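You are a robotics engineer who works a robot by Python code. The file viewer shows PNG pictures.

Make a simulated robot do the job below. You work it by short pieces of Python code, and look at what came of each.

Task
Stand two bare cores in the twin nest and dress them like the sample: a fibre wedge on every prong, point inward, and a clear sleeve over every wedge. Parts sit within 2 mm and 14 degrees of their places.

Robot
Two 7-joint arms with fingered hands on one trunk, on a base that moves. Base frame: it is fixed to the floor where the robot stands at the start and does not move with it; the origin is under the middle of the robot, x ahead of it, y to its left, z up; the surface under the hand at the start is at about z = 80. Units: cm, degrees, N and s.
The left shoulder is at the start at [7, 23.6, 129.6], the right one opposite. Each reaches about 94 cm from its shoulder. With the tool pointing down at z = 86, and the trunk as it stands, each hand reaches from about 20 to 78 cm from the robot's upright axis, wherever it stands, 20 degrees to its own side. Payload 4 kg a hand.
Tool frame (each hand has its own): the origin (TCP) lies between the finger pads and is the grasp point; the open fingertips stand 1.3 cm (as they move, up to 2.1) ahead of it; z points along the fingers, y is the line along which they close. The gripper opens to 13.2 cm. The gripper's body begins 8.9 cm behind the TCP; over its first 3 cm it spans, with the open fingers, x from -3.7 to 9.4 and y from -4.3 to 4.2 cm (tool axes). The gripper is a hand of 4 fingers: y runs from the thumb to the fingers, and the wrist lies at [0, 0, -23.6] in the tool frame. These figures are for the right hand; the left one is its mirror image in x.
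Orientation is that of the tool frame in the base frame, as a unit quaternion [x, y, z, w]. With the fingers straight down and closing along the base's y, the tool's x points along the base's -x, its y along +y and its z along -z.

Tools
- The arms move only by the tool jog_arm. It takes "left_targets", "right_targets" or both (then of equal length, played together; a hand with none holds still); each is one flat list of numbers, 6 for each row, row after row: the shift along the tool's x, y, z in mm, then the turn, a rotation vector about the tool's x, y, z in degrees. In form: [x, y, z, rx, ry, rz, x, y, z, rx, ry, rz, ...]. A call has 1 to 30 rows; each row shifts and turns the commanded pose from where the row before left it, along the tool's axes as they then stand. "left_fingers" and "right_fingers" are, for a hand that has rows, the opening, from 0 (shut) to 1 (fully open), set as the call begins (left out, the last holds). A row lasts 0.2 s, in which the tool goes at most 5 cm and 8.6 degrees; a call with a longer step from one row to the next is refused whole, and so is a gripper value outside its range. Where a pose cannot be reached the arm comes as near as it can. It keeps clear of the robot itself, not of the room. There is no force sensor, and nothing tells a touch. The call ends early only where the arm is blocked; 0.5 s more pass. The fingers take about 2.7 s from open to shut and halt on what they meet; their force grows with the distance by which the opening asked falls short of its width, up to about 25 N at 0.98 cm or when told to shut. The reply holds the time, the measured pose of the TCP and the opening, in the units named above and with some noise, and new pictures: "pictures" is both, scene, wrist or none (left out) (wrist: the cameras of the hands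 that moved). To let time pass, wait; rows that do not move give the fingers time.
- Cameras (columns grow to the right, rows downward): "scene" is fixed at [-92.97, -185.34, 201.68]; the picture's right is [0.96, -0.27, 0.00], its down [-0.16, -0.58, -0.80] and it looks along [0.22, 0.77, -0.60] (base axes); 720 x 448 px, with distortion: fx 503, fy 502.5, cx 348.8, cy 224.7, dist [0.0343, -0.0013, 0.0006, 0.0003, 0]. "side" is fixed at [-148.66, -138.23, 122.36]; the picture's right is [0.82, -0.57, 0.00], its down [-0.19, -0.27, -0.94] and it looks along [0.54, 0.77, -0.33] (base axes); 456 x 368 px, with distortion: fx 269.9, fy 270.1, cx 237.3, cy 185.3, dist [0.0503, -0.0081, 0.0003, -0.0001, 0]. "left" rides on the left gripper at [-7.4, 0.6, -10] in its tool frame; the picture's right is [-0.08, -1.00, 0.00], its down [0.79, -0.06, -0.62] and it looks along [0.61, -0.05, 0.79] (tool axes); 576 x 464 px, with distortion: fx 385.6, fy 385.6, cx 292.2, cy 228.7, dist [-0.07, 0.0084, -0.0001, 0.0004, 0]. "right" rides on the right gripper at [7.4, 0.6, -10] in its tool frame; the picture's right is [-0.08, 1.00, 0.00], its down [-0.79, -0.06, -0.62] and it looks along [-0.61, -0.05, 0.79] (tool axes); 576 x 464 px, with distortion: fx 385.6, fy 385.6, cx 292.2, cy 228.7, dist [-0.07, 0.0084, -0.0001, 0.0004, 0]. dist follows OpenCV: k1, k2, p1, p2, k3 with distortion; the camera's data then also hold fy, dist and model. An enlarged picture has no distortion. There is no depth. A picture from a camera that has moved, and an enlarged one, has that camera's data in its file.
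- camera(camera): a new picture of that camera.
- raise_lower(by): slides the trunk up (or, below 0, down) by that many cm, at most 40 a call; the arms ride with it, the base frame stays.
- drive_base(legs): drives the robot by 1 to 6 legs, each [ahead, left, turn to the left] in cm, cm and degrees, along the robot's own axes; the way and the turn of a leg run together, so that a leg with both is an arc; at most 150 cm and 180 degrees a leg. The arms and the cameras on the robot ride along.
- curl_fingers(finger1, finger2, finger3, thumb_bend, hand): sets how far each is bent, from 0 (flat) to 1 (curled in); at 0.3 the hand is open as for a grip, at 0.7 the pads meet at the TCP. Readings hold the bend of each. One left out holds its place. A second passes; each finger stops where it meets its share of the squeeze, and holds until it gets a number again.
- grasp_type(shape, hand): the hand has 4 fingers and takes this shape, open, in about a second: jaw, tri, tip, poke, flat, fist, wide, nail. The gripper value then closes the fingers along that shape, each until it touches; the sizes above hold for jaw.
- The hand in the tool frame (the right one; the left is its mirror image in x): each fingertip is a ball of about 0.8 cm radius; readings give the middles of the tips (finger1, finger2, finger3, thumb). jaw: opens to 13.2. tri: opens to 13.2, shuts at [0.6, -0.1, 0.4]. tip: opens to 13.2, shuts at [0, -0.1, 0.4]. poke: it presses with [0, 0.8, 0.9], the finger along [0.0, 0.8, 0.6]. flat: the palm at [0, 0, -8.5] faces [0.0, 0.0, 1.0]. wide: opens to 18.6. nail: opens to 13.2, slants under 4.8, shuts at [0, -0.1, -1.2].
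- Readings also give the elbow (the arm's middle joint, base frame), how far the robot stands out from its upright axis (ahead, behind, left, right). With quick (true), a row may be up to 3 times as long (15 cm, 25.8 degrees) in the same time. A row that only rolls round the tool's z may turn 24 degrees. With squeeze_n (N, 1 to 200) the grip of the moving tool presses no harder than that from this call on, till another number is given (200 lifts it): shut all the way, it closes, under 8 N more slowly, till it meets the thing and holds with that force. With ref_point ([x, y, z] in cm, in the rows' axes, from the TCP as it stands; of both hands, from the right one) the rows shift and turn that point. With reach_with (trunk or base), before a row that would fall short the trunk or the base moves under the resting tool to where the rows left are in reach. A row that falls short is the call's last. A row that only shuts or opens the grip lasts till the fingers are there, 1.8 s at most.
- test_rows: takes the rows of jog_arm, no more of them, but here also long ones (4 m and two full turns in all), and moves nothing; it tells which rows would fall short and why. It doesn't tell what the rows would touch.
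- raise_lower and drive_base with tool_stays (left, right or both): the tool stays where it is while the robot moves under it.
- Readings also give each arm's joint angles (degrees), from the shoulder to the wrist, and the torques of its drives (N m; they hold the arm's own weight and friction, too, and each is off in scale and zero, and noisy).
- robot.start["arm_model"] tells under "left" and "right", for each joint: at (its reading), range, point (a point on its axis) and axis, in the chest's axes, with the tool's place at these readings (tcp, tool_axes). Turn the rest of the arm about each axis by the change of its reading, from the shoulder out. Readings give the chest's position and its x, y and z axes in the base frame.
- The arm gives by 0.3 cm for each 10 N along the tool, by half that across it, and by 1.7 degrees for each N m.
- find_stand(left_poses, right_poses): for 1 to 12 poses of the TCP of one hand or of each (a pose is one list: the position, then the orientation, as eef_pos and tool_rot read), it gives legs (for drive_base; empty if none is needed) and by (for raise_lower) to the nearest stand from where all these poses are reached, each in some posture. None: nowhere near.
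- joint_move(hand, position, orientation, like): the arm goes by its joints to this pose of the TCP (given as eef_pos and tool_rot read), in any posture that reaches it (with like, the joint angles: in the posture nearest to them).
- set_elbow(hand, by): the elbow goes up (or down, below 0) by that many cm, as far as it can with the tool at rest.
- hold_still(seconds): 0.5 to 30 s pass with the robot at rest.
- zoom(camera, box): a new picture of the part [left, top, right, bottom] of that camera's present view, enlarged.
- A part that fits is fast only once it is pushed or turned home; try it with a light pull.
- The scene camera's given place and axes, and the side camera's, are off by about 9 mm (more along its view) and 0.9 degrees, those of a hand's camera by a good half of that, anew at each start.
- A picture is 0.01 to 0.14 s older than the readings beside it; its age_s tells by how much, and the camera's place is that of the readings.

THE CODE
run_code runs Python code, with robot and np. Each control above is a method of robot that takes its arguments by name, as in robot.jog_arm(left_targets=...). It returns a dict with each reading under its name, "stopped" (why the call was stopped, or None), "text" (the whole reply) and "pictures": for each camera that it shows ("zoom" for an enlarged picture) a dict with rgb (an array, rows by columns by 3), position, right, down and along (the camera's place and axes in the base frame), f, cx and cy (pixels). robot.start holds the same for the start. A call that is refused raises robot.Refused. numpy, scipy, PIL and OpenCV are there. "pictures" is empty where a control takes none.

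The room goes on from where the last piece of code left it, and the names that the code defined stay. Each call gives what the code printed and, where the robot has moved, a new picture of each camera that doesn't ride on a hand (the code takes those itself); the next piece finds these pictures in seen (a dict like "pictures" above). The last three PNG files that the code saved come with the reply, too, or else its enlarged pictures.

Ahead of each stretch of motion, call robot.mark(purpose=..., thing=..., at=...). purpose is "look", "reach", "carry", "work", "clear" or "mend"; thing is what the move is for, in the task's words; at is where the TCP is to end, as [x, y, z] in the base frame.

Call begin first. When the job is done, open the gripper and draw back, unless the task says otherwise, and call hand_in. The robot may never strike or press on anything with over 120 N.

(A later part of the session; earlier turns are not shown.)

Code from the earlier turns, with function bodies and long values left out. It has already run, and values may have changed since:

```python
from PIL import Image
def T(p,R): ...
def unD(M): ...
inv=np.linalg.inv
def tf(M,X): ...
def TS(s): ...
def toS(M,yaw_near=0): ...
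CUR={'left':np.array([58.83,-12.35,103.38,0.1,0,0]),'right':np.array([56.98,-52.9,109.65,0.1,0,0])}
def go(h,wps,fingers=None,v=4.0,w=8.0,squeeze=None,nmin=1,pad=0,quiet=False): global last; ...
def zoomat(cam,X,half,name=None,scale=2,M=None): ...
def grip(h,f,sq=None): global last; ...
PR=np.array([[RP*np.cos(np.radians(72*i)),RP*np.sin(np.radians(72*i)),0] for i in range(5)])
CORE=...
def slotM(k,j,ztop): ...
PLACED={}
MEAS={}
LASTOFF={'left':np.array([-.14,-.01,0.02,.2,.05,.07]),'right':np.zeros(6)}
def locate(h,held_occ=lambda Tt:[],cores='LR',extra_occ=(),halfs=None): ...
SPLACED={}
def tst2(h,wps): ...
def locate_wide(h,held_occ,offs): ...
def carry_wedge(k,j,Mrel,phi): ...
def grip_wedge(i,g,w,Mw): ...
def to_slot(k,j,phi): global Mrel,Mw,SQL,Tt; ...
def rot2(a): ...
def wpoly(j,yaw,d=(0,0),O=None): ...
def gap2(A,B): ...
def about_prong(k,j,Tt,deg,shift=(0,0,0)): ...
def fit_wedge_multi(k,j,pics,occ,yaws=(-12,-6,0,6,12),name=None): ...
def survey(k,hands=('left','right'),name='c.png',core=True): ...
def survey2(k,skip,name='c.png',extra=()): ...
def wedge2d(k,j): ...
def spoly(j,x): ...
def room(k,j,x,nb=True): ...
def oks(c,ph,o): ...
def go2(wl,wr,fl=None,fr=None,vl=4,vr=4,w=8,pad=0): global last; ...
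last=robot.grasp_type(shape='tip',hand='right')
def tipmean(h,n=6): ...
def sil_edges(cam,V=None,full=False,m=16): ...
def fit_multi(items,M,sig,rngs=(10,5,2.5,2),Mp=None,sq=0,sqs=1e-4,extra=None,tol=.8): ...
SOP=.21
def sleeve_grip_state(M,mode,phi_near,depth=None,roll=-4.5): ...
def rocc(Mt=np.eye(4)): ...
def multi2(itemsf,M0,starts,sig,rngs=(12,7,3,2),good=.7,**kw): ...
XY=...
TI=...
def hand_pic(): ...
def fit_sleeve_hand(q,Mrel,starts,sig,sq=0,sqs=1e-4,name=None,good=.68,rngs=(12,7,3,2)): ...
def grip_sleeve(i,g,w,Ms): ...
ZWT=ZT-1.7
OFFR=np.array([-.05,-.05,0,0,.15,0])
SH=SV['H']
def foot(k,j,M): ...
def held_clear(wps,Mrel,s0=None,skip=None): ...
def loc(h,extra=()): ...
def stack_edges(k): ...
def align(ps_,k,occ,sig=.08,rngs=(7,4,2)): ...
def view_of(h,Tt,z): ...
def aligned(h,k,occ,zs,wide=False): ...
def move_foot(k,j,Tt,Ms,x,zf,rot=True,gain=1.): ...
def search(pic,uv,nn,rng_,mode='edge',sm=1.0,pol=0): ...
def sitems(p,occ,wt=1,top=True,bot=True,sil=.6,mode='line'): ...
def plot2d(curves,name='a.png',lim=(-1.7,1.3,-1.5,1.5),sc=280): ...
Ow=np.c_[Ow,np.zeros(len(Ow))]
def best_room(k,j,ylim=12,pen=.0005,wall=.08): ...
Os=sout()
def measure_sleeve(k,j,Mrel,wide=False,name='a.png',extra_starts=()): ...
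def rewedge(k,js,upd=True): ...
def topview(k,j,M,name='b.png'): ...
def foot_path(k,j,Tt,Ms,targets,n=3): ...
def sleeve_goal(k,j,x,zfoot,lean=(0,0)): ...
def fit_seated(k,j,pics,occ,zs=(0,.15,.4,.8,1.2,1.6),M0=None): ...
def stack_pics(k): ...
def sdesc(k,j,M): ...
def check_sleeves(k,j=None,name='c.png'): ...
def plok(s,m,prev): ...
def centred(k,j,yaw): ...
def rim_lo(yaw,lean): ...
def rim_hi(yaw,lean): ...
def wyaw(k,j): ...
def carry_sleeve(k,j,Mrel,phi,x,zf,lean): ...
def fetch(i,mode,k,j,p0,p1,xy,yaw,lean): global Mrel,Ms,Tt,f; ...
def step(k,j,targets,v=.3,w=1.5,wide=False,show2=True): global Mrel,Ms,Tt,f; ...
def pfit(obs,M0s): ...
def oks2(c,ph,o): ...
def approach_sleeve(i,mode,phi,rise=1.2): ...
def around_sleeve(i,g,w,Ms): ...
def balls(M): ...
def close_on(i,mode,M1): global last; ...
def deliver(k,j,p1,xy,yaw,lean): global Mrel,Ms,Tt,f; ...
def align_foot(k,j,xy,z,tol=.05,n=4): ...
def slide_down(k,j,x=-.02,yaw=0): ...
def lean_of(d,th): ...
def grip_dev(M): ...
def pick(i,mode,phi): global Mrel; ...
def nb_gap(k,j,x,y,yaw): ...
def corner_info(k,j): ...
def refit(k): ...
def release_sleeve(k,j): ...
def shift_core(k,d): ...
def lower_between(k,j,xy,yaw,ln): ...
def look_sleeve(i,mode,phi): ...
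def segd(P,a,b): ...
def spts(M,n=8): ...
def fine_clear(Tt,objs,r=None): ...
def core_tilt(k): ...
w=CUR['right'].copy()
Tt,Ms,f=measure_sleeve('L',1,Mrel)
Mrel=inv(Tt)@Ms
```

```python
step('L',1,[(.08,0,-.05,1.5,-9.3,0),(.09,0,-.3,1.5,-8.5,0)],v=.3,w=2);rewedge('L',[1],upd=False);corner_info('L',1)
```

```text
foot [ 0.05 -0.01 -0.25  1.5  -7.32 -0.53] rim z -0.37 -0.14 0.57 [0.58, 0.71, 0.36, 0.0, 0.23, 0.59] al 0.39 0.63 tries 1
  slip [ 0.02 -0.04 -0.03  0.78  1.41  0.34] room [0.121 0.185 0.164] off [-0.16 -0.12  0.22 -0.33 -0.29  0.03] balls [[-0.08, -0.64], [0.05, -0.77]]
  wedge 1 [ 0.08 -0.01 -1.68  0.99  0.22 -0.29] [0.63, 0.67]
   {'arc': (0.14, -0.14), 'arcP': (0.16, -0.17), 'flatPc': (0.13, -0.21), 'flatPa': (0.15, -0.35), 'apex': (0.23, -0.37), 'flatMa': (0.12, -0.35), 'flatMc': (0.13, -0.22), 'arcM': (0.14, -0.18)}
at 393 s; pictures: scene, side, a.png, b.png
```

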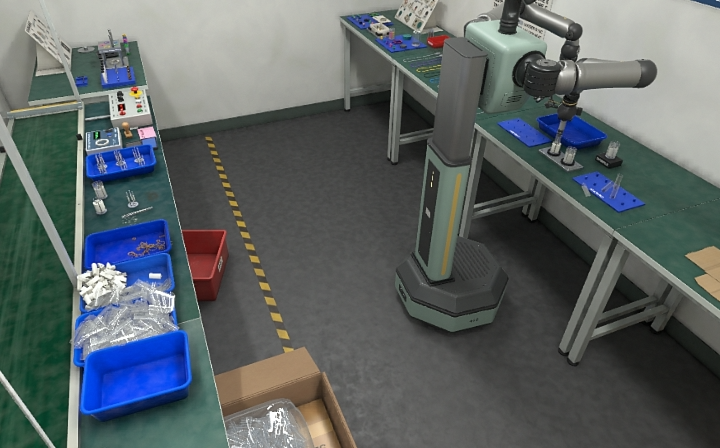

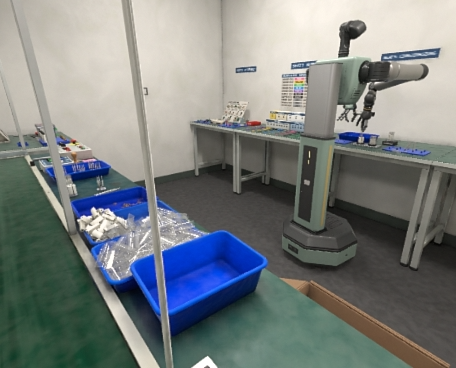

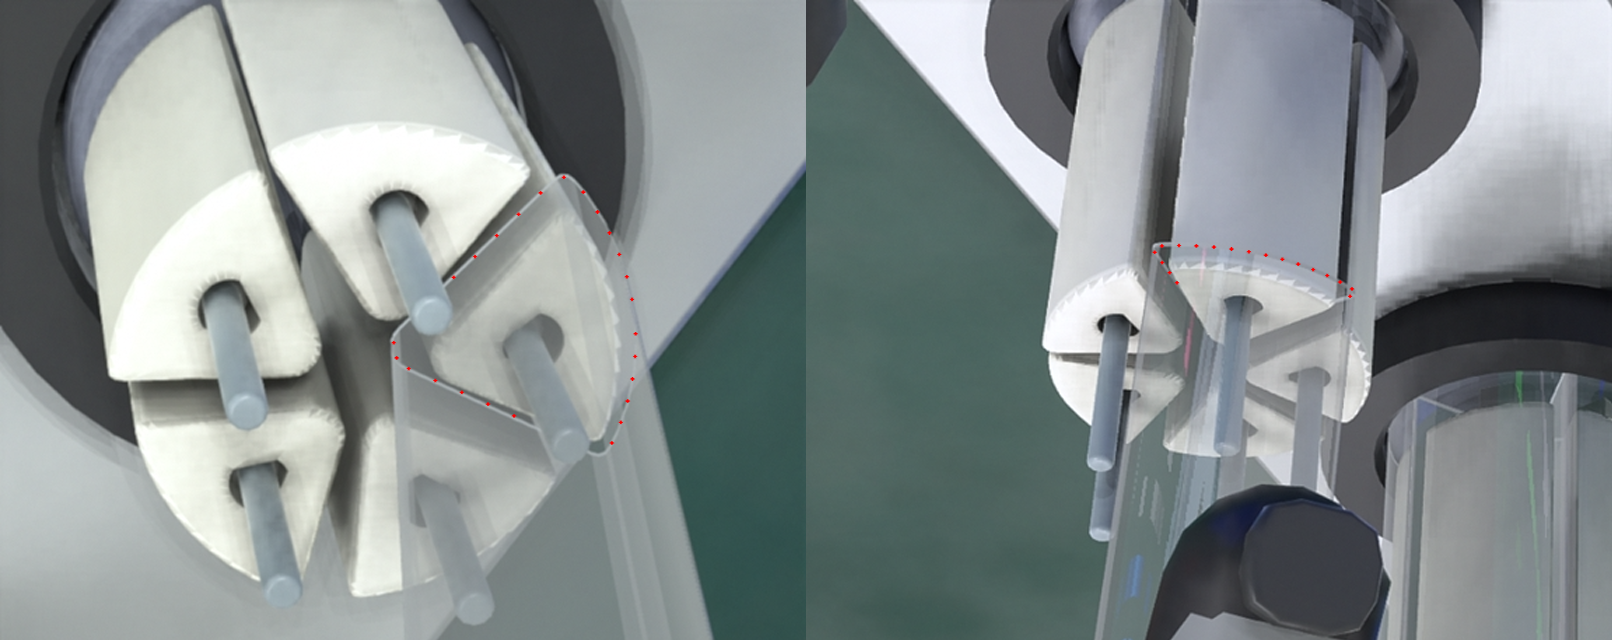

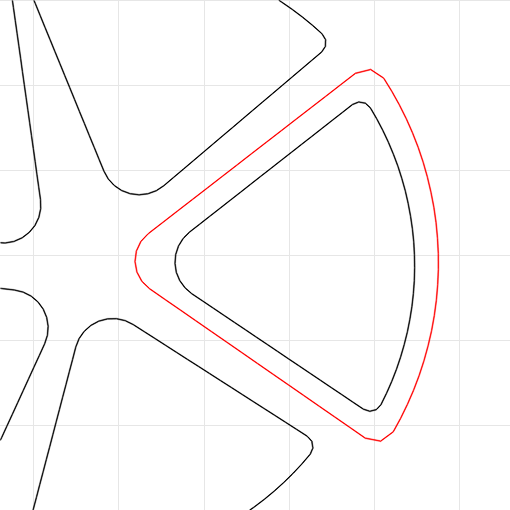

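```python
Mk=Mrel.copy();slide_down('L',1,-.03,0)
z,q=hand_pic();M3,info=fit_sleeve_hand(q,Mk,XY[:3]+TI,(.2,.2,.05,3,3,8),name='b.png',good=.6);print(balls(M3).round(2),info['inl'])
def release2(k,j):
    robot.mark(purpose='clear',thing='clear sleeve',at=[float(x) for x in CUR['right'][:3]+[0,0,1.2]])
    grip('right',SOP);keep={h:LASTOFF[h].copy() for h in LASTOFF}
    try: refit(k)
    except Exception as e: print('refit failed',e);LASTOFF.update(keep)
    check_sleeves(k,j)
if balls(M3)[:,2].min()>-1.0: release2('L',1)
```

```text
foot [ 0.06  0.06 -2.4  -0.59 -1.18  0.7 ] rim z -2.43 -2.38 0.66 [0.97, 0.5, 0.39, 0.0, 0.12, 0.15] al 0.33 0.56 tries 1
  slip [-0.02  0.09  0.11 -0.59 -1.27 -0.54] room [0.047 0.221 0.099] off [-0.2  -0.1   0.22 -0.39 -0.21 -0.08] balls [[-0.15, -0.78], [-0.05, -0.84]]
[[ 1.35 -0.22 -0.78]
 [-1.79 -0.03 -0.82]] 0.55
right width 2.54 tips [0.01, 2.23, 0.54] [-0.05, -2.43, 0.4] None t 397.7
R169 fit 0.38 90 tool-cmd [-0.18 -0.1   0.15 -0.2  -0.06 -0.32]
  core seen by right [-0.    0.01 -0.03] 0.44
L170 fit 0.83 178 tool-cmd [-0.15  0.2  -0.03  0.11 -0.12 -0.01]
  core seen by left [-0.01  0.01 -0.01] 0.85
  core [-0.   -0.    0.   -0.43] [0.53, 0.82]
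('L', 0) [-0.01 -0.03 -1.69  5.56  0.25  0.38] [0.53] 26
('L', 1) [ 0.03  0.02 -1.68  2.03 -0.16  0.14] [0.63, 0.77] 68
('L', 2) [ 0.01 -0.02 -1.67  4.51  0.17  0.18] [0.7, 0.56] 117
('L', 3) [ -0.03  -0.02  -1.69 -10.21   0.15  -0.28] [0.63, 0.96] 76
('L', 4) [ 0.01  0.02 -1.69 -7.04 -0.05 -0.36] [0.51] 31
SLEEVE ('L', 1) top [-0.01  0.01 -0.03] foot [0.05 0.03] yaw 1.8 0.55 [0.77, 0.48, 0.25, 0.5, 0.59, 0.13]
at 398 s; pictures: scene, side, a.png, b.png, c.png
```

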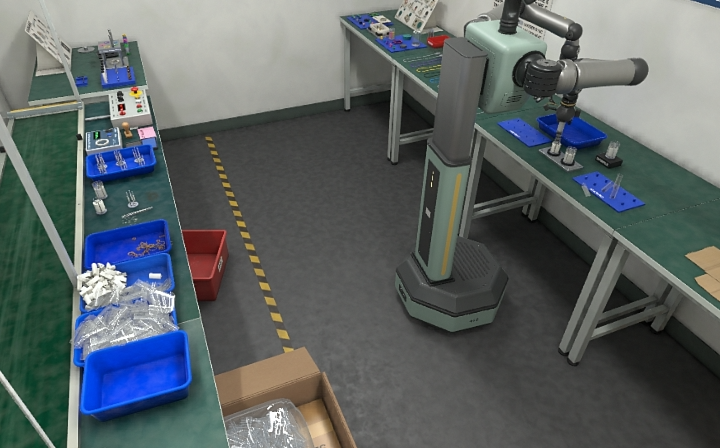

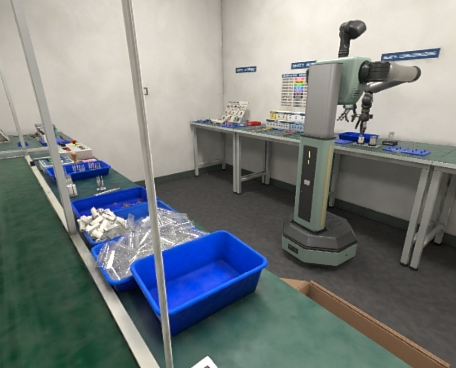

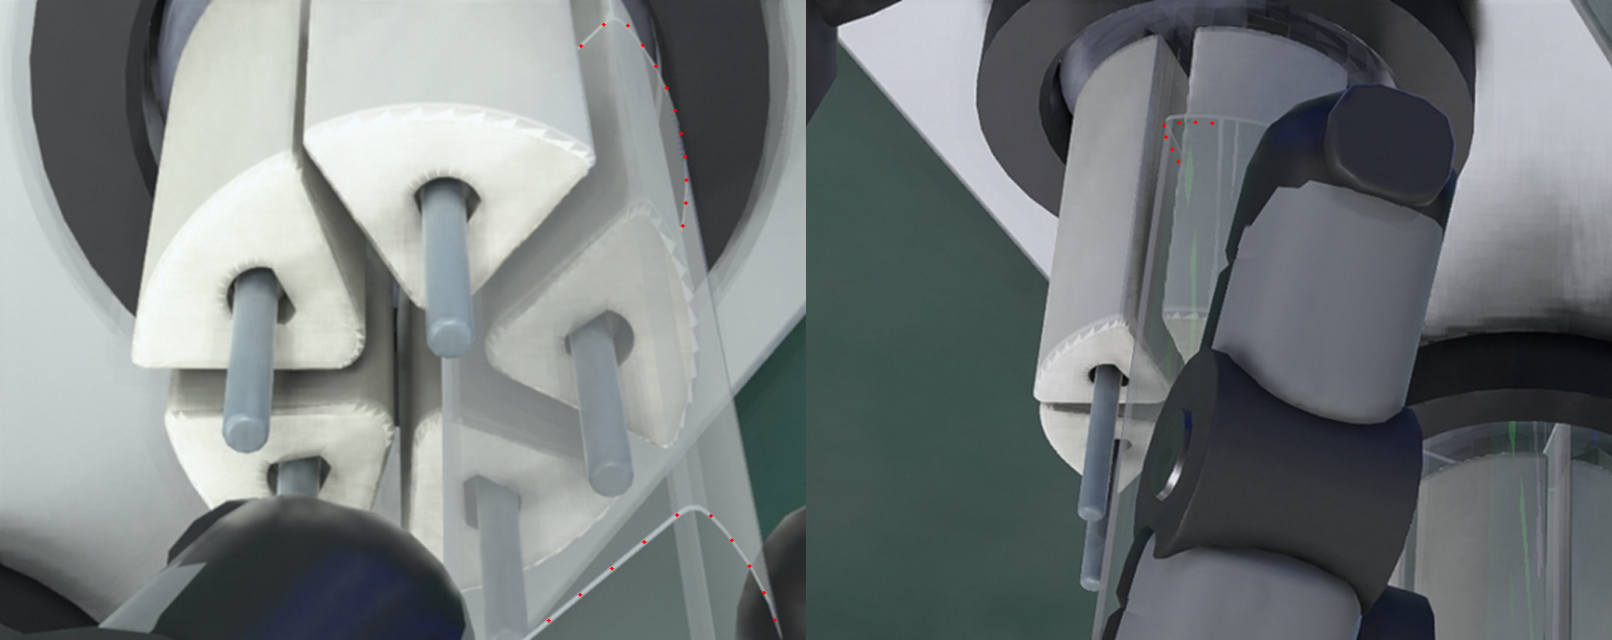

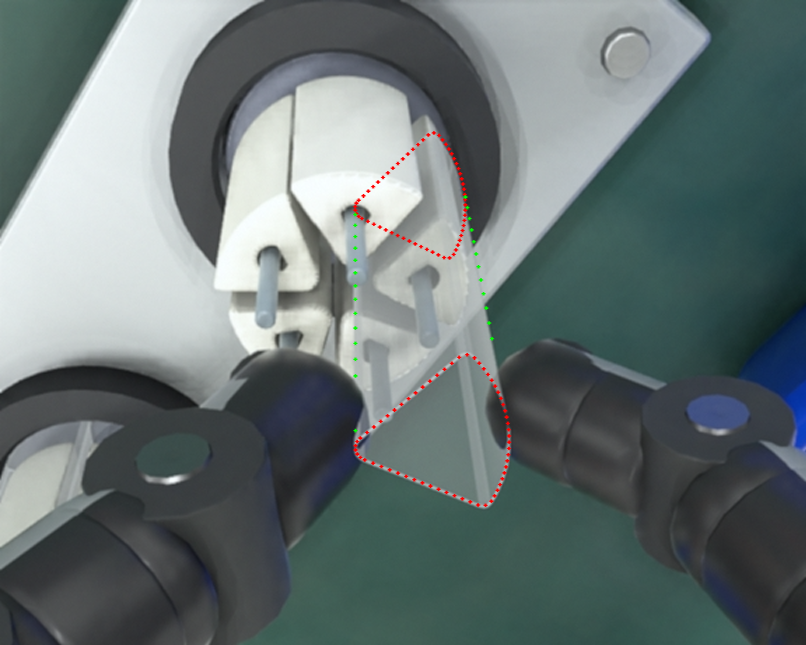

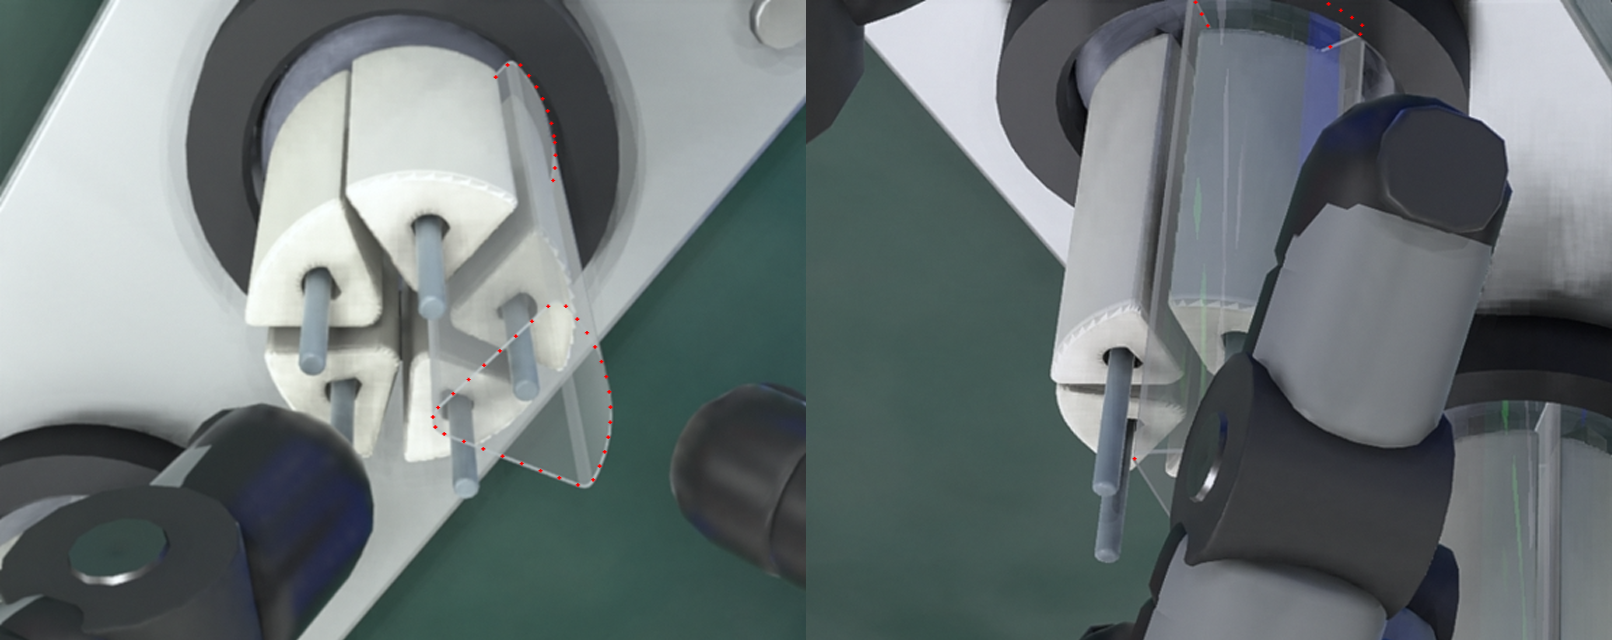

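```python
def gap_profile(k,j,d):
    Si=inv(slotM(k,j,ZWT));A=tf(Si@PLACED[(k,j)],Ow)[:,:2];B=tf(Si@PLACED[(k,(j+d)%5)],Ow)[:,:2]
    u=np.array([np.cos(np.radians(36)),d*np.sin(np.radians(36))]);n=np.array([-u[1],u[0]])*d;c=np.array([-1.2,0]);out=[]
    from scipy.interpolate import interp1d
    def dens(P): P=np.vstack([P,P[:1]]);t=np.arange(len(P));return interp1d(t,P,axis=0)(np.linspace(0,len(P)-1,3000))
    A=dens(A)-c;B=dens(B)-c
    for s in np.arange(.5,1.85,.2):
        a=A[np.abs(A@u-s)<.01]@n;b=B[np.abs(B@u-s)<.01]@n
        if len(a) and len(b): out.append((round(s,1),round(float(b.min()-a.max()),2)))
    return out
for j in range(5): print(j,j+1,gap_profile('L',j,1))
topview('L',3,sleeve_goal('L',3,[-.08,.02,-6],ZWT,(-12,0)))
```

```text
0 1 [(np.float64(0.5), 0.37), (np.float64(0.7), 0.34), (np.float64(0.9), 0.33), (np.float64(1.1), 0.32), (np.float64(1.3), 0.3), (np.float64(1.5), 0.29), (np.float64(1.7), 0.29)]
1 2 [(np.float64(0.5), 0.28), (np.float64(0.7), 0.26), (np.float64(0.9), 0.27), (np.float64(1.1), 0.28), (np.float64(1.3), 0.29), (np.float64(1.5), 0.3), (np.float64(1.7), 0.3)]
2 3 [(np.float64(0.5), 0.38), (np.float64(0.7), 0.32), (np.float64(0.9), 0.27), (np.float64(1.1), 0.22), (np.float64(1.3), 0.17), (np.float64(1.5), 0.12), (np.float64(1.7), 0.09)]
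3 4 [(np.float64(0.5), 0.29), (np.float64(0.7), 0.27), (np.float64(0.9), 0.28), (np.float64(1.1), 0.29), (np.float64(1.3), 0.3), (np.float64(1.5), 0.32), (np.float64(1.7), 0.33)]
4 5 [(np.float64(0.5), 0.19), (np.float64(0.7), 0.17), (np.float64(0.9), 0.21), (np.float64(1.1), 0.26), (np.float64(1.3), 0.3), (np.float64(1.5), 0.35), (np.float64(1.7), 0.39)]
at 398 s; pictures: b.png
```

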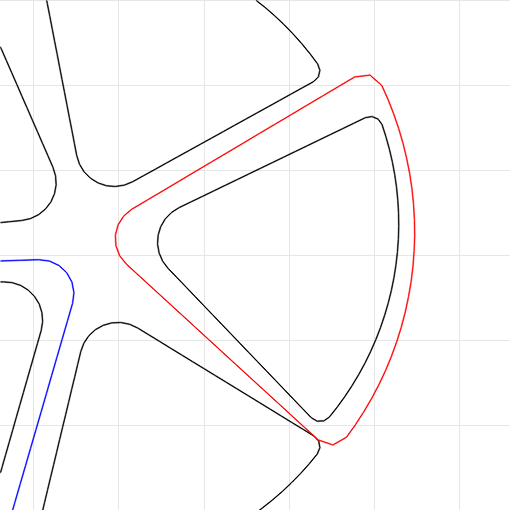

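```python
import cv2
def sdist(P,poly):
    c=(poly*1000).astype(np.float32).reshape(-1,1,2);return np.array([-cv2.pointPolygonTest(c,(float(p[0]*1000),float(p[1]*1000)),True)/1000 for p in P])
def densify(P,step_=.05):
    Q=np.vstack([P,P[:1]]);s=np.r_[0,np.cumsum(np.linalg.norm(np.diff(Q,axis=0),axis=1))];t=np.arange(0,s[-1],step_);return np.c_[np.interp(t,s,Q[:,0]),np.interp(t,s,Q[:,1])]
OD=densify(Os[:,:2])
def engaged(k,j,M,zc=.06):
    Si=inv(slotM(k,j,ZWT));P=tf(Si@M,np.c_[OD,np.full(len(OD),-SH)]);e=P[:,2]<zc;out={}
    if e.any():
        own=sdist(P[e,:2],tf(Si@PLACED[(k,j)],Ow)[:,:2]);i=own.argmin();out['own']=(round(own[i],2),P[e][i].round(2).tolist())
        for d in(-1,1):
            nb=sdist(P[e,:2],tf(Si@PLACED[(k,(j+d)%5)],Ow)[:,:2]);i=nb.argmin();out[d]=(round(nb[i],2),P[e][i].round(2).tolist())
    tips=np.array([tf(inv(M),tf(CORE[k],PR[q]))[:2] for q in range(5)]);dd=sdist(tips,Os[:,:2])
    out['prong']=[round(float((-dd[q]-.085 if q==j else dd[q])-.17),2) for q in(j,(j-1)%5,(j+1)%5)]
    out['slv']=[round(float(sdist(tf(inv(M)@S_,np.c_[OD,np.zeros(len(OD))])[:,:2],Os[:,:2]).min()),2) for q,S_ in SPLACED.items() if q[0]==k]
    out['z']=(round(P[:,2].min(),2),round(P[:,2].max(),2));out['frac']=round(e.mean(),2);return out
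np.set_printoptions(legacy='1.25')
for dr in(120,140,160):
    for (x,y,z,yw) in((-.05,0,.03,-8),(-.04,0,.03,2)):
        print(dr,yw,engaged('L',3,sleeve_goal('L',3,[x,y,yw],ZWT+z,lean_of(dr,11))))
```

```text
120 -8 {'own': (0.11, [-0.69, 0.39, -0.1]), -1: (0.18, [-0.53, -0.44, 0.06]), 1: (0.15, [-0.83, 0.32, -0.1]), 'prong': [0.3, 0.56, 0.15], 'slv': [0.39], 'z': (-0.1, 0.25), 'frac': 0.56}
120 2 {'own': (0.04, [-0.7, 0.3, -0.09]), -1: (0.17, [-0.56, -0.43, 0.05]), 1: (0.06, [0.17, 0.97, -0.11]), 'prong': [0.28, 0.64, 0.16], 'slv': [0.3], 'z': (-0.12, 0.26), 'frac': 0.56}
140 -8 {'own': (0.11, [-0.69, 0.39, -0.11]), -1: (0.13, [-0.39, -0.58, 0.05]), 1: (0.15, [-0.86, 0.3, -0.13]), 'prong': [0.24, 0.45, 0.17], 'slv': [0.25], 'z': (-0.13, 0.22), 'frac': 0.53}
140 2 {'own': (0.04, [-0.7, 0.3, -0.11]), -1: (0.15, [-0.36, -0.58, 0.06]), 1: (0.06, [0.17, 0.97, -0.06]), 'prong': [0.28, 0.54, 0.17], 'slv': [0.17], 'z': (-0.12, 0.24), 'frac': 0.55}
160 -8 {'own': (0.11, [-0.21, -0.76, 0.05]), -1: (0.07, [-0.21, -0.76, 0.05]), 1: (0.15, [-0.82, 0.32, -0.13]), 'prong': [0.21, 0.35, 0.24], 'slv': [0.12], 'z': (-0.15, 0.19), 'frac': 0.5}
160 2 {'own': (0.04, [-0.15, -0.72, 0.06]), -1: (0.14, [-0.15, -0.72, 0.06]), 1: (0.05, [0.16, 0.98, 0.0]), 'prong': [0.23, 0.42, 0.22], 'slv': [0.03], 'z': (-0.15, 0.2), 'frac': 0.52}
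at 398 s; pictures: none, as the robot has not moved
```

```python
pick(8,1,93)
Tt8=TS(CUR['right']+OFFR);P8=[view_of('right',Tt8,robot.camera(camera='right')['pictures']['right'])];Image.fromarray(P8[0]['rgb']).save('a.png')
```

```text
clear (0.75, 's8', 1, [62.3, -49.1, 89.6, 3.2]) every row is in reach
right cmd [ 62.27 -49.08  89.65   3.19  -4.65   0.  ] read-cmd [-0.08  0.14  0.    0.02 -0.06  0.21] w 2.58 j [100.1, 49.7, -123.8, 100.7, -59.9, 4.9, 46.6] t 401.6
sleeve 8 [ 0.08  0.12 -0.09 -0.03 -0.07 -0.12] 0.82
clear (3.8, 's4', 3, [62.4, -49.1, 87.3, 3.1])
before closing [0.07 0.07 0.04] {'inl': 0.81, 'per': [(0.9, 62), (0.63, 62), (1.0, 32)], 'sq': 0.0}
  pinch line: lateral [0.07 0.07] depth 0.55 radial -0.0
right width 1.19 tips [0.0, 1.53, 0.56] [-0.01, -1.67, 0.41] None t 403.8
in hand [ 0.02 -0.03  0.03  0.12  0.71 -1.89] 0.76 balls [[-1.64, 0.04, -0.6], [1.56, 0.15, -0.67]]
then    [ 0.   -0.    0.    0.01  0.    0.01] 0.75 balls [[-1.64, 0.04, -0.61], [1.56, 0.15, -0.67]] 1.19
dev (4.6, 1.2)
at 404 s; pictures: scene, side, b.png, a.png
```

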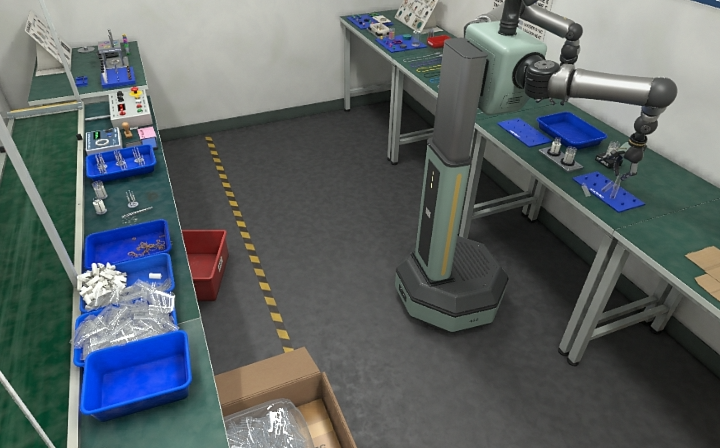

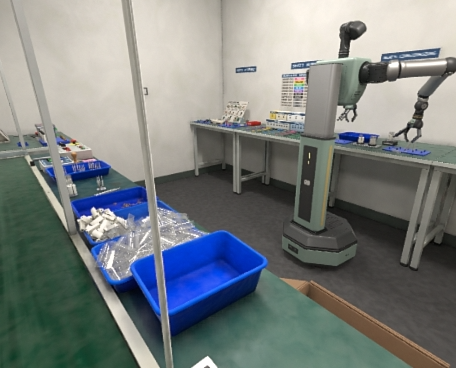

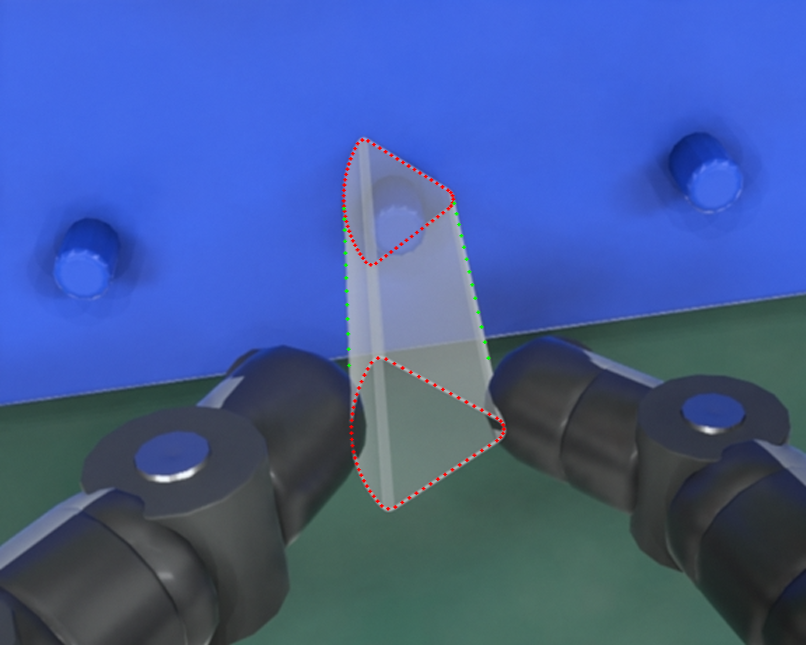

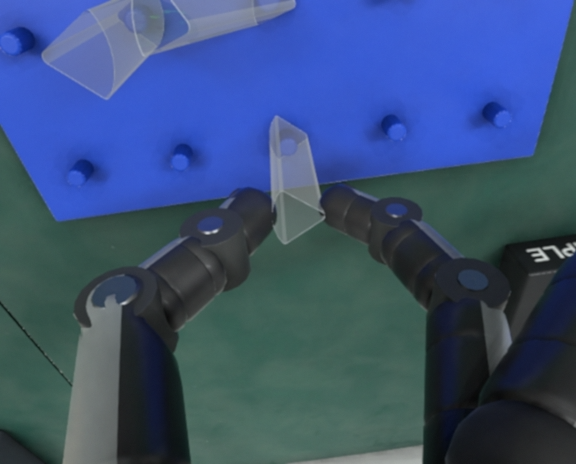

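```python
YW=-8.5;LN=lean_of(130,11)
print(tst2('right',[toS(sleeve_goal('L',3,[0,0,0],ZWT-2.5,(0,0))@inv(Mrel),14-90)]))
deliver('L',3,14,(.02,-.05),YW,LN)
```

```text
every row is in reach
clear (1.13, 'coreL', [54.9, -21.0, 96.0, -83.7, 4.1, 7.6]) (4.38, 's3', 1, [62.3, -49.0, 89.3, 2.6]) every row is in reach
right cmd [ 54.29 -18.84  95.36 -83.73   4.12   7.64] read-cmd [ 0.05 -0.12 -0.    0.23  0.06  0.32] w 1.08 j [92.8, 17.4, -101.6, 106.1, -71.6, 4.7, 172.2] t 408.8
  foot [ 0.06 -0.06  2.8  -9.43 -6.92  8.65] rim z 2.65 3.01 0.62 [0.34, 0.53, 0.06, 0.73, 0.72, 0.95] al 0.52 0.66 tries 1
  slip [-0.04  0.06 -0.07 -0.19  0.08 -1.11] room [ 0.031 -0.009  0.229] off [-0.13 -0.03  0.18  0.19  0.08  0.08] balls [[-0.05, -0.54], [0.13, -0.65]]
at 409 s; pictures: scene, side, a.png
```

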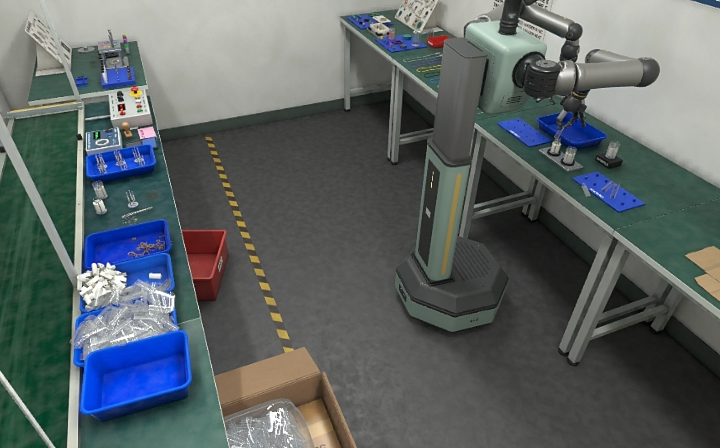

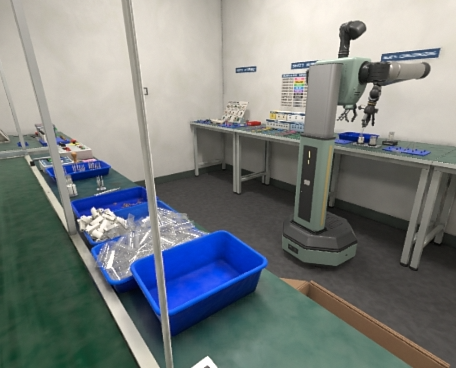

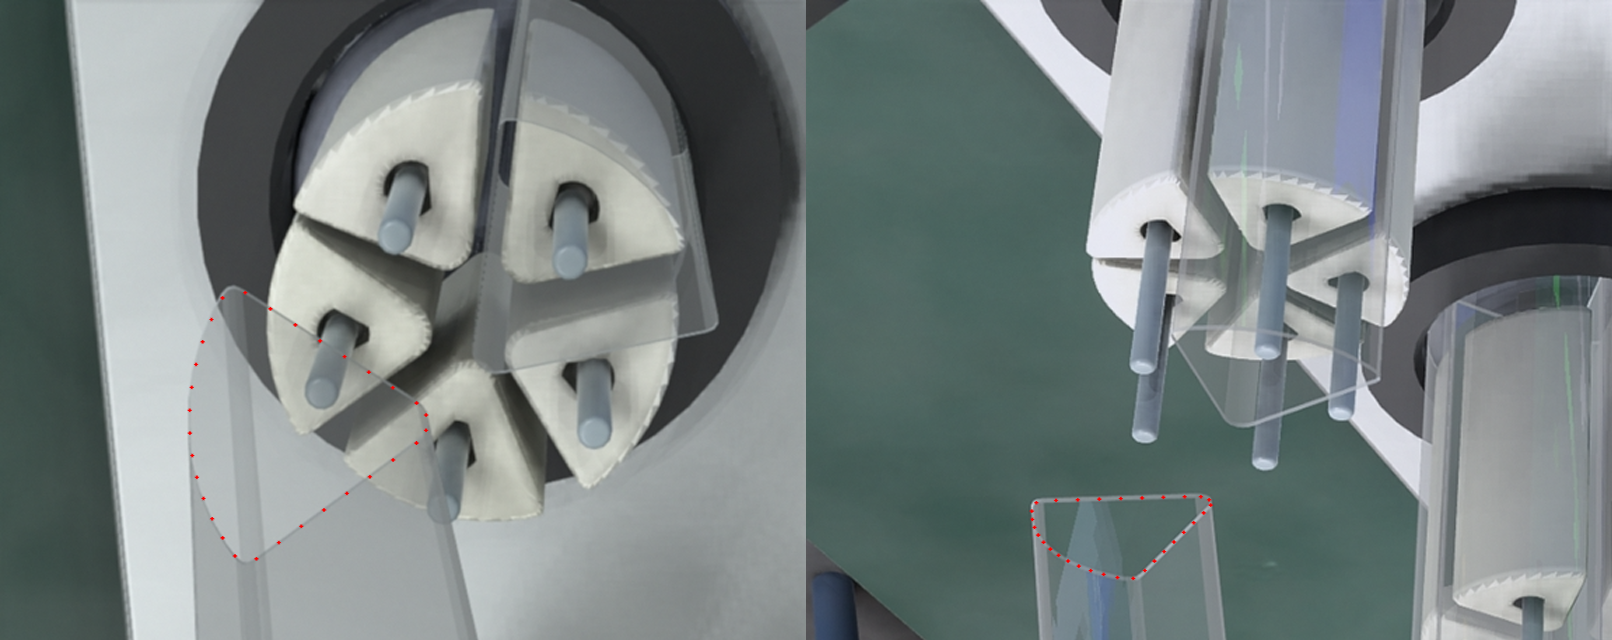

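```python
print(grip_dev(Mrel));pr,pl=MEAS['pics'];rewedge('L',[2,3,4])
step('L',3,[(.03,-.02,1.7,YW,*LN),(-.04,.02,.42,YW,*LN)],v=.35,w=2);print(grip_dev(Mrel),last['right_grip_width']);print(engaged('L',3,T([0,0,-f[2]],np.eye(3))@Ms))
```

```text
(-0.4, -0.6)
  wedge 2 [ 0.01 -0.02 -1.67  4.41  0.1   0.18] [0.71, 0.56]
  wedge 3 [-0.02 -0.01 -1.7  -9.66  0.24 -0.24] [0.68, 0.89]
  wedge 4 [-0.    0.02 -1.68 -6.61 -0.07 -0.03] [0.58, 0.63]
  foot [-0.02  0.13  0.31 -8.78 -6.87  8.18] rim z 0.16 0.51 0.66 [0.56, 0.82, 0.45, 0.93, 0.63, 0.35] al 0.53 0.63 tries 1
  slip [ 0.01 -0.04  0.04  0.13 -0.01  0.1 ] room [-0.002  0.084  0.023] off [-0.16 -0.15  0.03 -0.16 -0.11 -0.06] balls [[-0.01, -0.58], [0.16, -0.69]]
(2.4, 0.3) 1.08
{'own': (0.01, [-0.3, -0.51, 0.06]), -1: (0.24, [-0.3, -0.51, 0.06]), 1: (0.03, [-0.83, 0.44, -0.14]), 'prong': [0.26, 0.62, 0.06], 'slv': [0.44], 'z': (-0.15, 0.2), 'frac': 0.61}
at 411 s; pictures: scene, side, a.png, b.png
```

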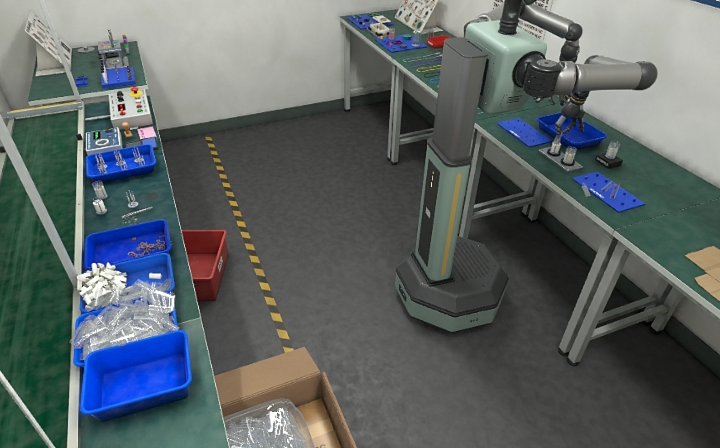

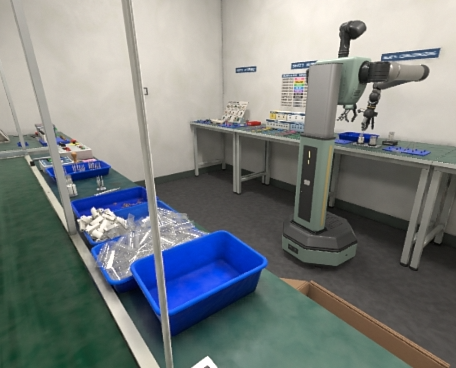

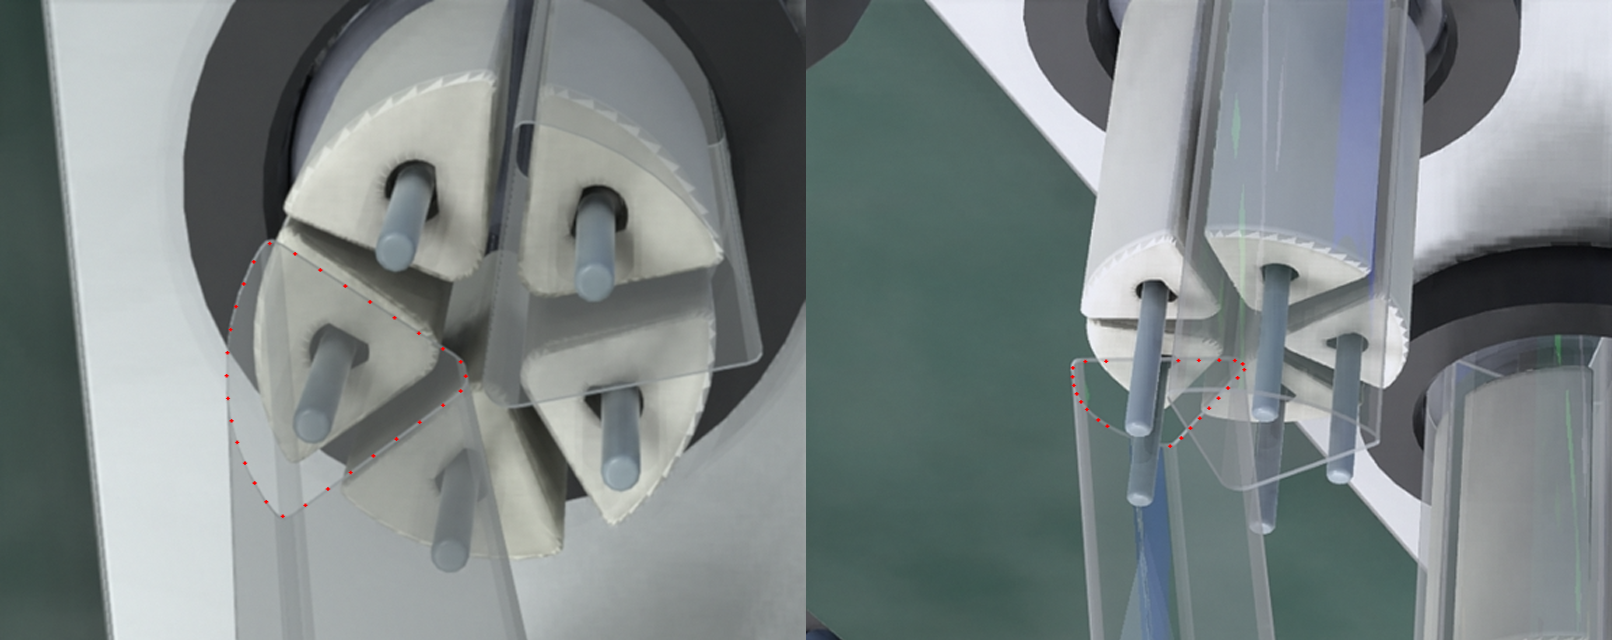

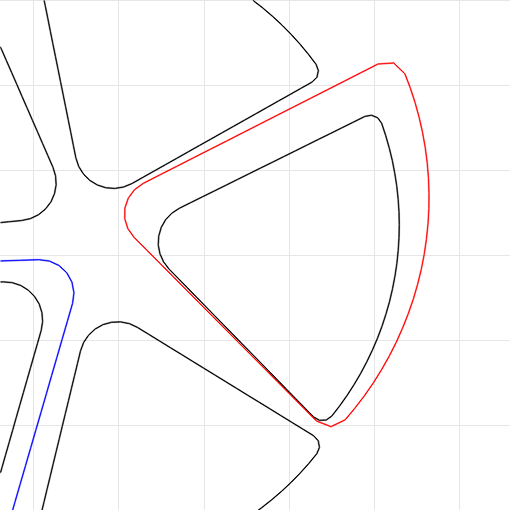

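```python
def best_entry(k,j,yaw,ln,z,x0=(-.06,0)):
    def F(x):
        o=engaged(k,j,sleeve_goal(k,j,[x[0],x[1],yaw],ZWT+z,ln));ms=[o['own'][0]-.1]+[o[d][0]-(.01 if (k,(j+d)%5) not in SPLACED else .09) for d in(-1,1)];return -min(ms)
    g=[(F((x,y)),x,y) for x in x0[0]+np.arange(-.1,.11,.02) for y in x0[1]+np.arange(-.1,.11,.02)];m=min(g)[0];c=np.mean([q[1:] for q in g if q[0]<=m+.005],0);return c,-m
E0_,mg=best_entry('L',3,YW,LN,.0);print(E0_,mg,engaged('L',3,sleeve_goal('L',3,[*E0_,YW],ZWT,LN)))
ok=align_foot('L',3,E0_,.3,tol=.04,n=3);print(ok,engaged('L',3,T([0,0,-f[2]],np.eye(3))@Ms))
```

```text
[-0.06  0.  ] 0.03 {'own': (0.13, [-0.7, 0.39, -0.14]), -1: (0.11, [-0.37, -0.61, 0.05]), 1: (0.13, [-0.87, 0.3, -0.15]), 'prong': [0.25, 0.5, 0.14], 'slv': [0.32], 'z': (-0.15, 0.21), 'frac': 0.6}
  foot [-0.05  0.1   0.4  -8.79 -6.85  8.15] rim z 0.25 0.6 0.69 [0.56, 0.81, 0.4, 0.96, 0.89, 0.4] al 0.53 0.62 tries 1
  slip [-0.    0.    0.   -0.01 -0.01 -0.01] room [0.049 0.035 0.036] off [-0.14 -0.22  0.13 -0.15 -0.14 -0.1 ] balls [[-0.01, -0.58], [0.16, -0.69]]
  foot [-0.05 -0.02  0.33 -8.78 -6.86  8.14] rim z 0.18 0.53 0.51 [0.54, 0.63, 0.38, 0.68, 0.32, 0.3] al 0.55 0.63 tries 6
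  slip [ 0.    0.   -0.01  0.01  0.01 -0.01] room [ 0.114 -0.054  0.143] off [-0.15 -0.19  0.17 -0.14 -0.13 -0.09] balls [[-0.01, -0.57], [0.16, -0.67]]
True {'own': (0.11, [-0.69, 0.38, -0.13]), -1: (0.09, [-0.33, -0.67, 0.06]), 1: (0.15, [-0.87, 0.28, -0.14]), 'prong': [0.27, 0.48, 0.18], 'slv': [0.31], 'z': (-0.15, 0.2), 'frac': 0.61}
at 412 s; pictures: scene, side, a.png, b.png
```

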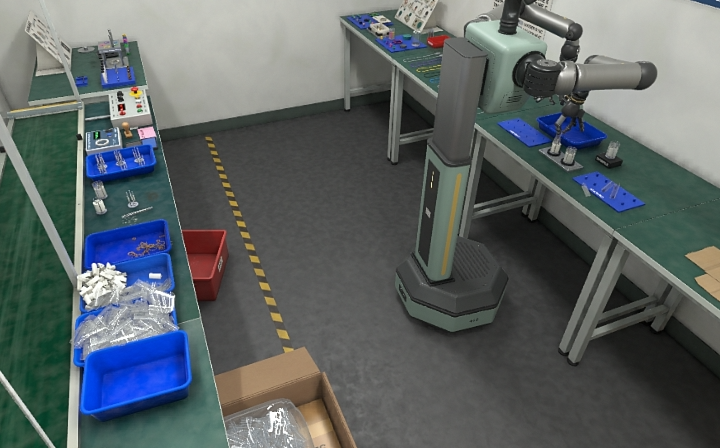

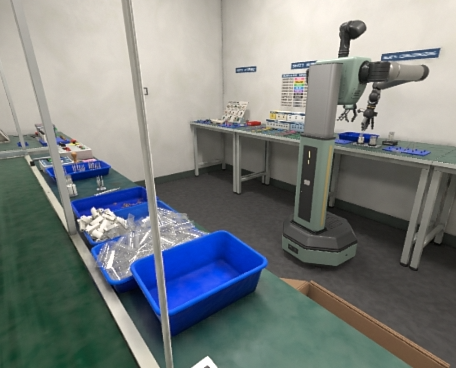

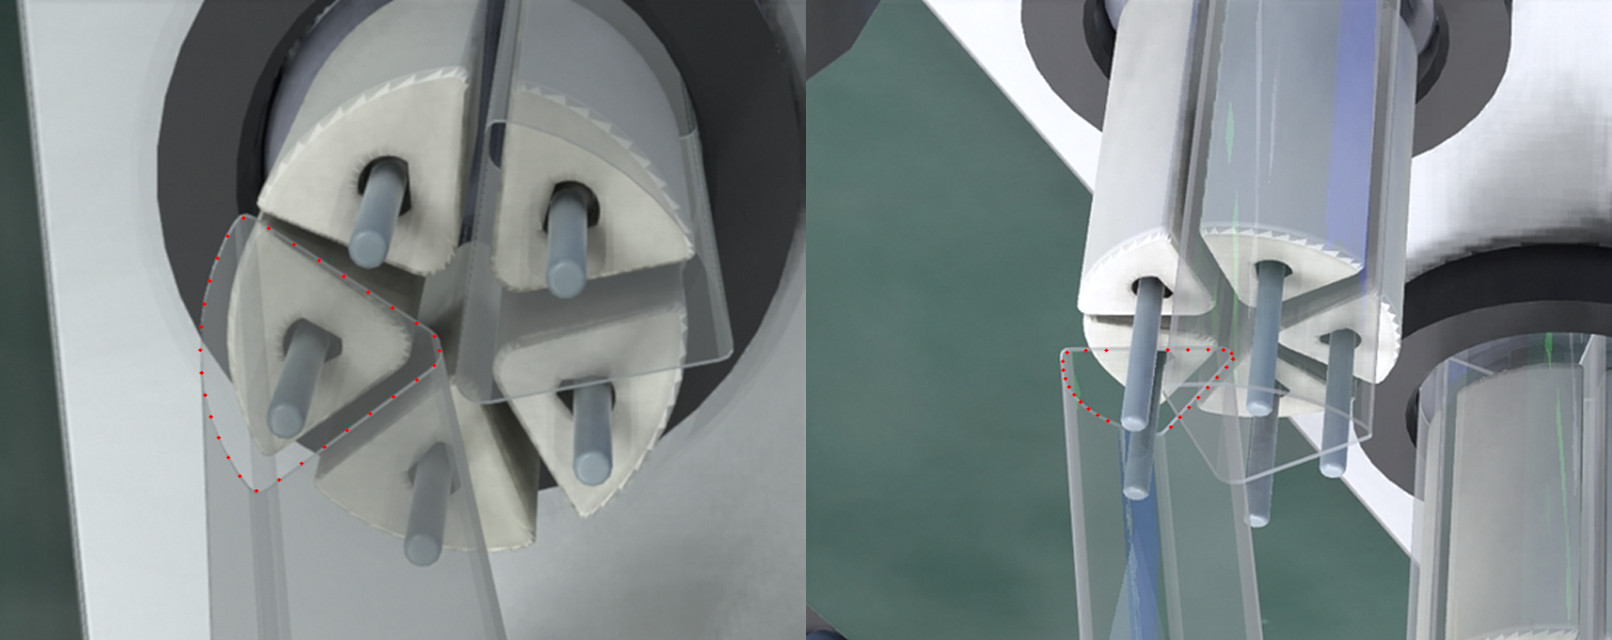

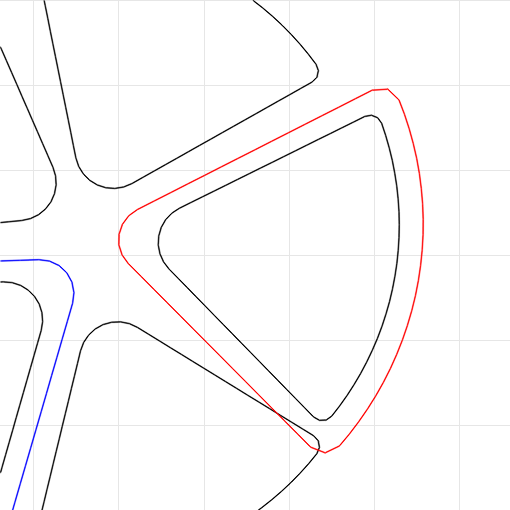

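```python
step('L',3,[(-.07,.02,.22,YW,*LN),(-.07,.02,.03,YW,*LN)],v=.3,w=2);rewedge('L',[3,4,2]);print(engaged('L',3,Ms))
```

```text
foot [-0.08  0.03  0.05 -8.35 -7.31  8.38] rim z -0.1 0.26 0.75 [0.58, 0.85, 0.38, 0.98, 0.44, 0.86] al 0.43 0.51 tries 1
  slip [-0.    0.    0.   -0.06  0.1  -0.1 ] room [ 0.1   -0.022  0.086] off [-0.12 -0.18  0.18  0.12  0.17 -0.19] balls [[-0.02, -0.57], [0.16, -0.67]]
  wedge 3 [ 0.   -0.03 -1.72 -9.54 -0.01 -0.96] [0.71, 0.76]
  wedge 4 [-0.    0.02 -1.67 -6.55 -0.02 -0.11] [0.46, 0.52]
  wedge 2 [-0.   -0.02 -1.68  4.32 -0.01  0.14] [0.64, 0.44]
{'own': (0.11, [0.71, 0.7, 0.05]), -1: (0.19, [-0.56, -0.41, 0.05]), 1: (0.09, [-0.89, 0.34, -0.1]), 'prong': [0.23, 0.51, 0.11], 'slv': [0.33], 'z': (-0.1, 0.26), 'frac': 0.5}
at 413 s; pictures: scene, side, a.png, b.png
```

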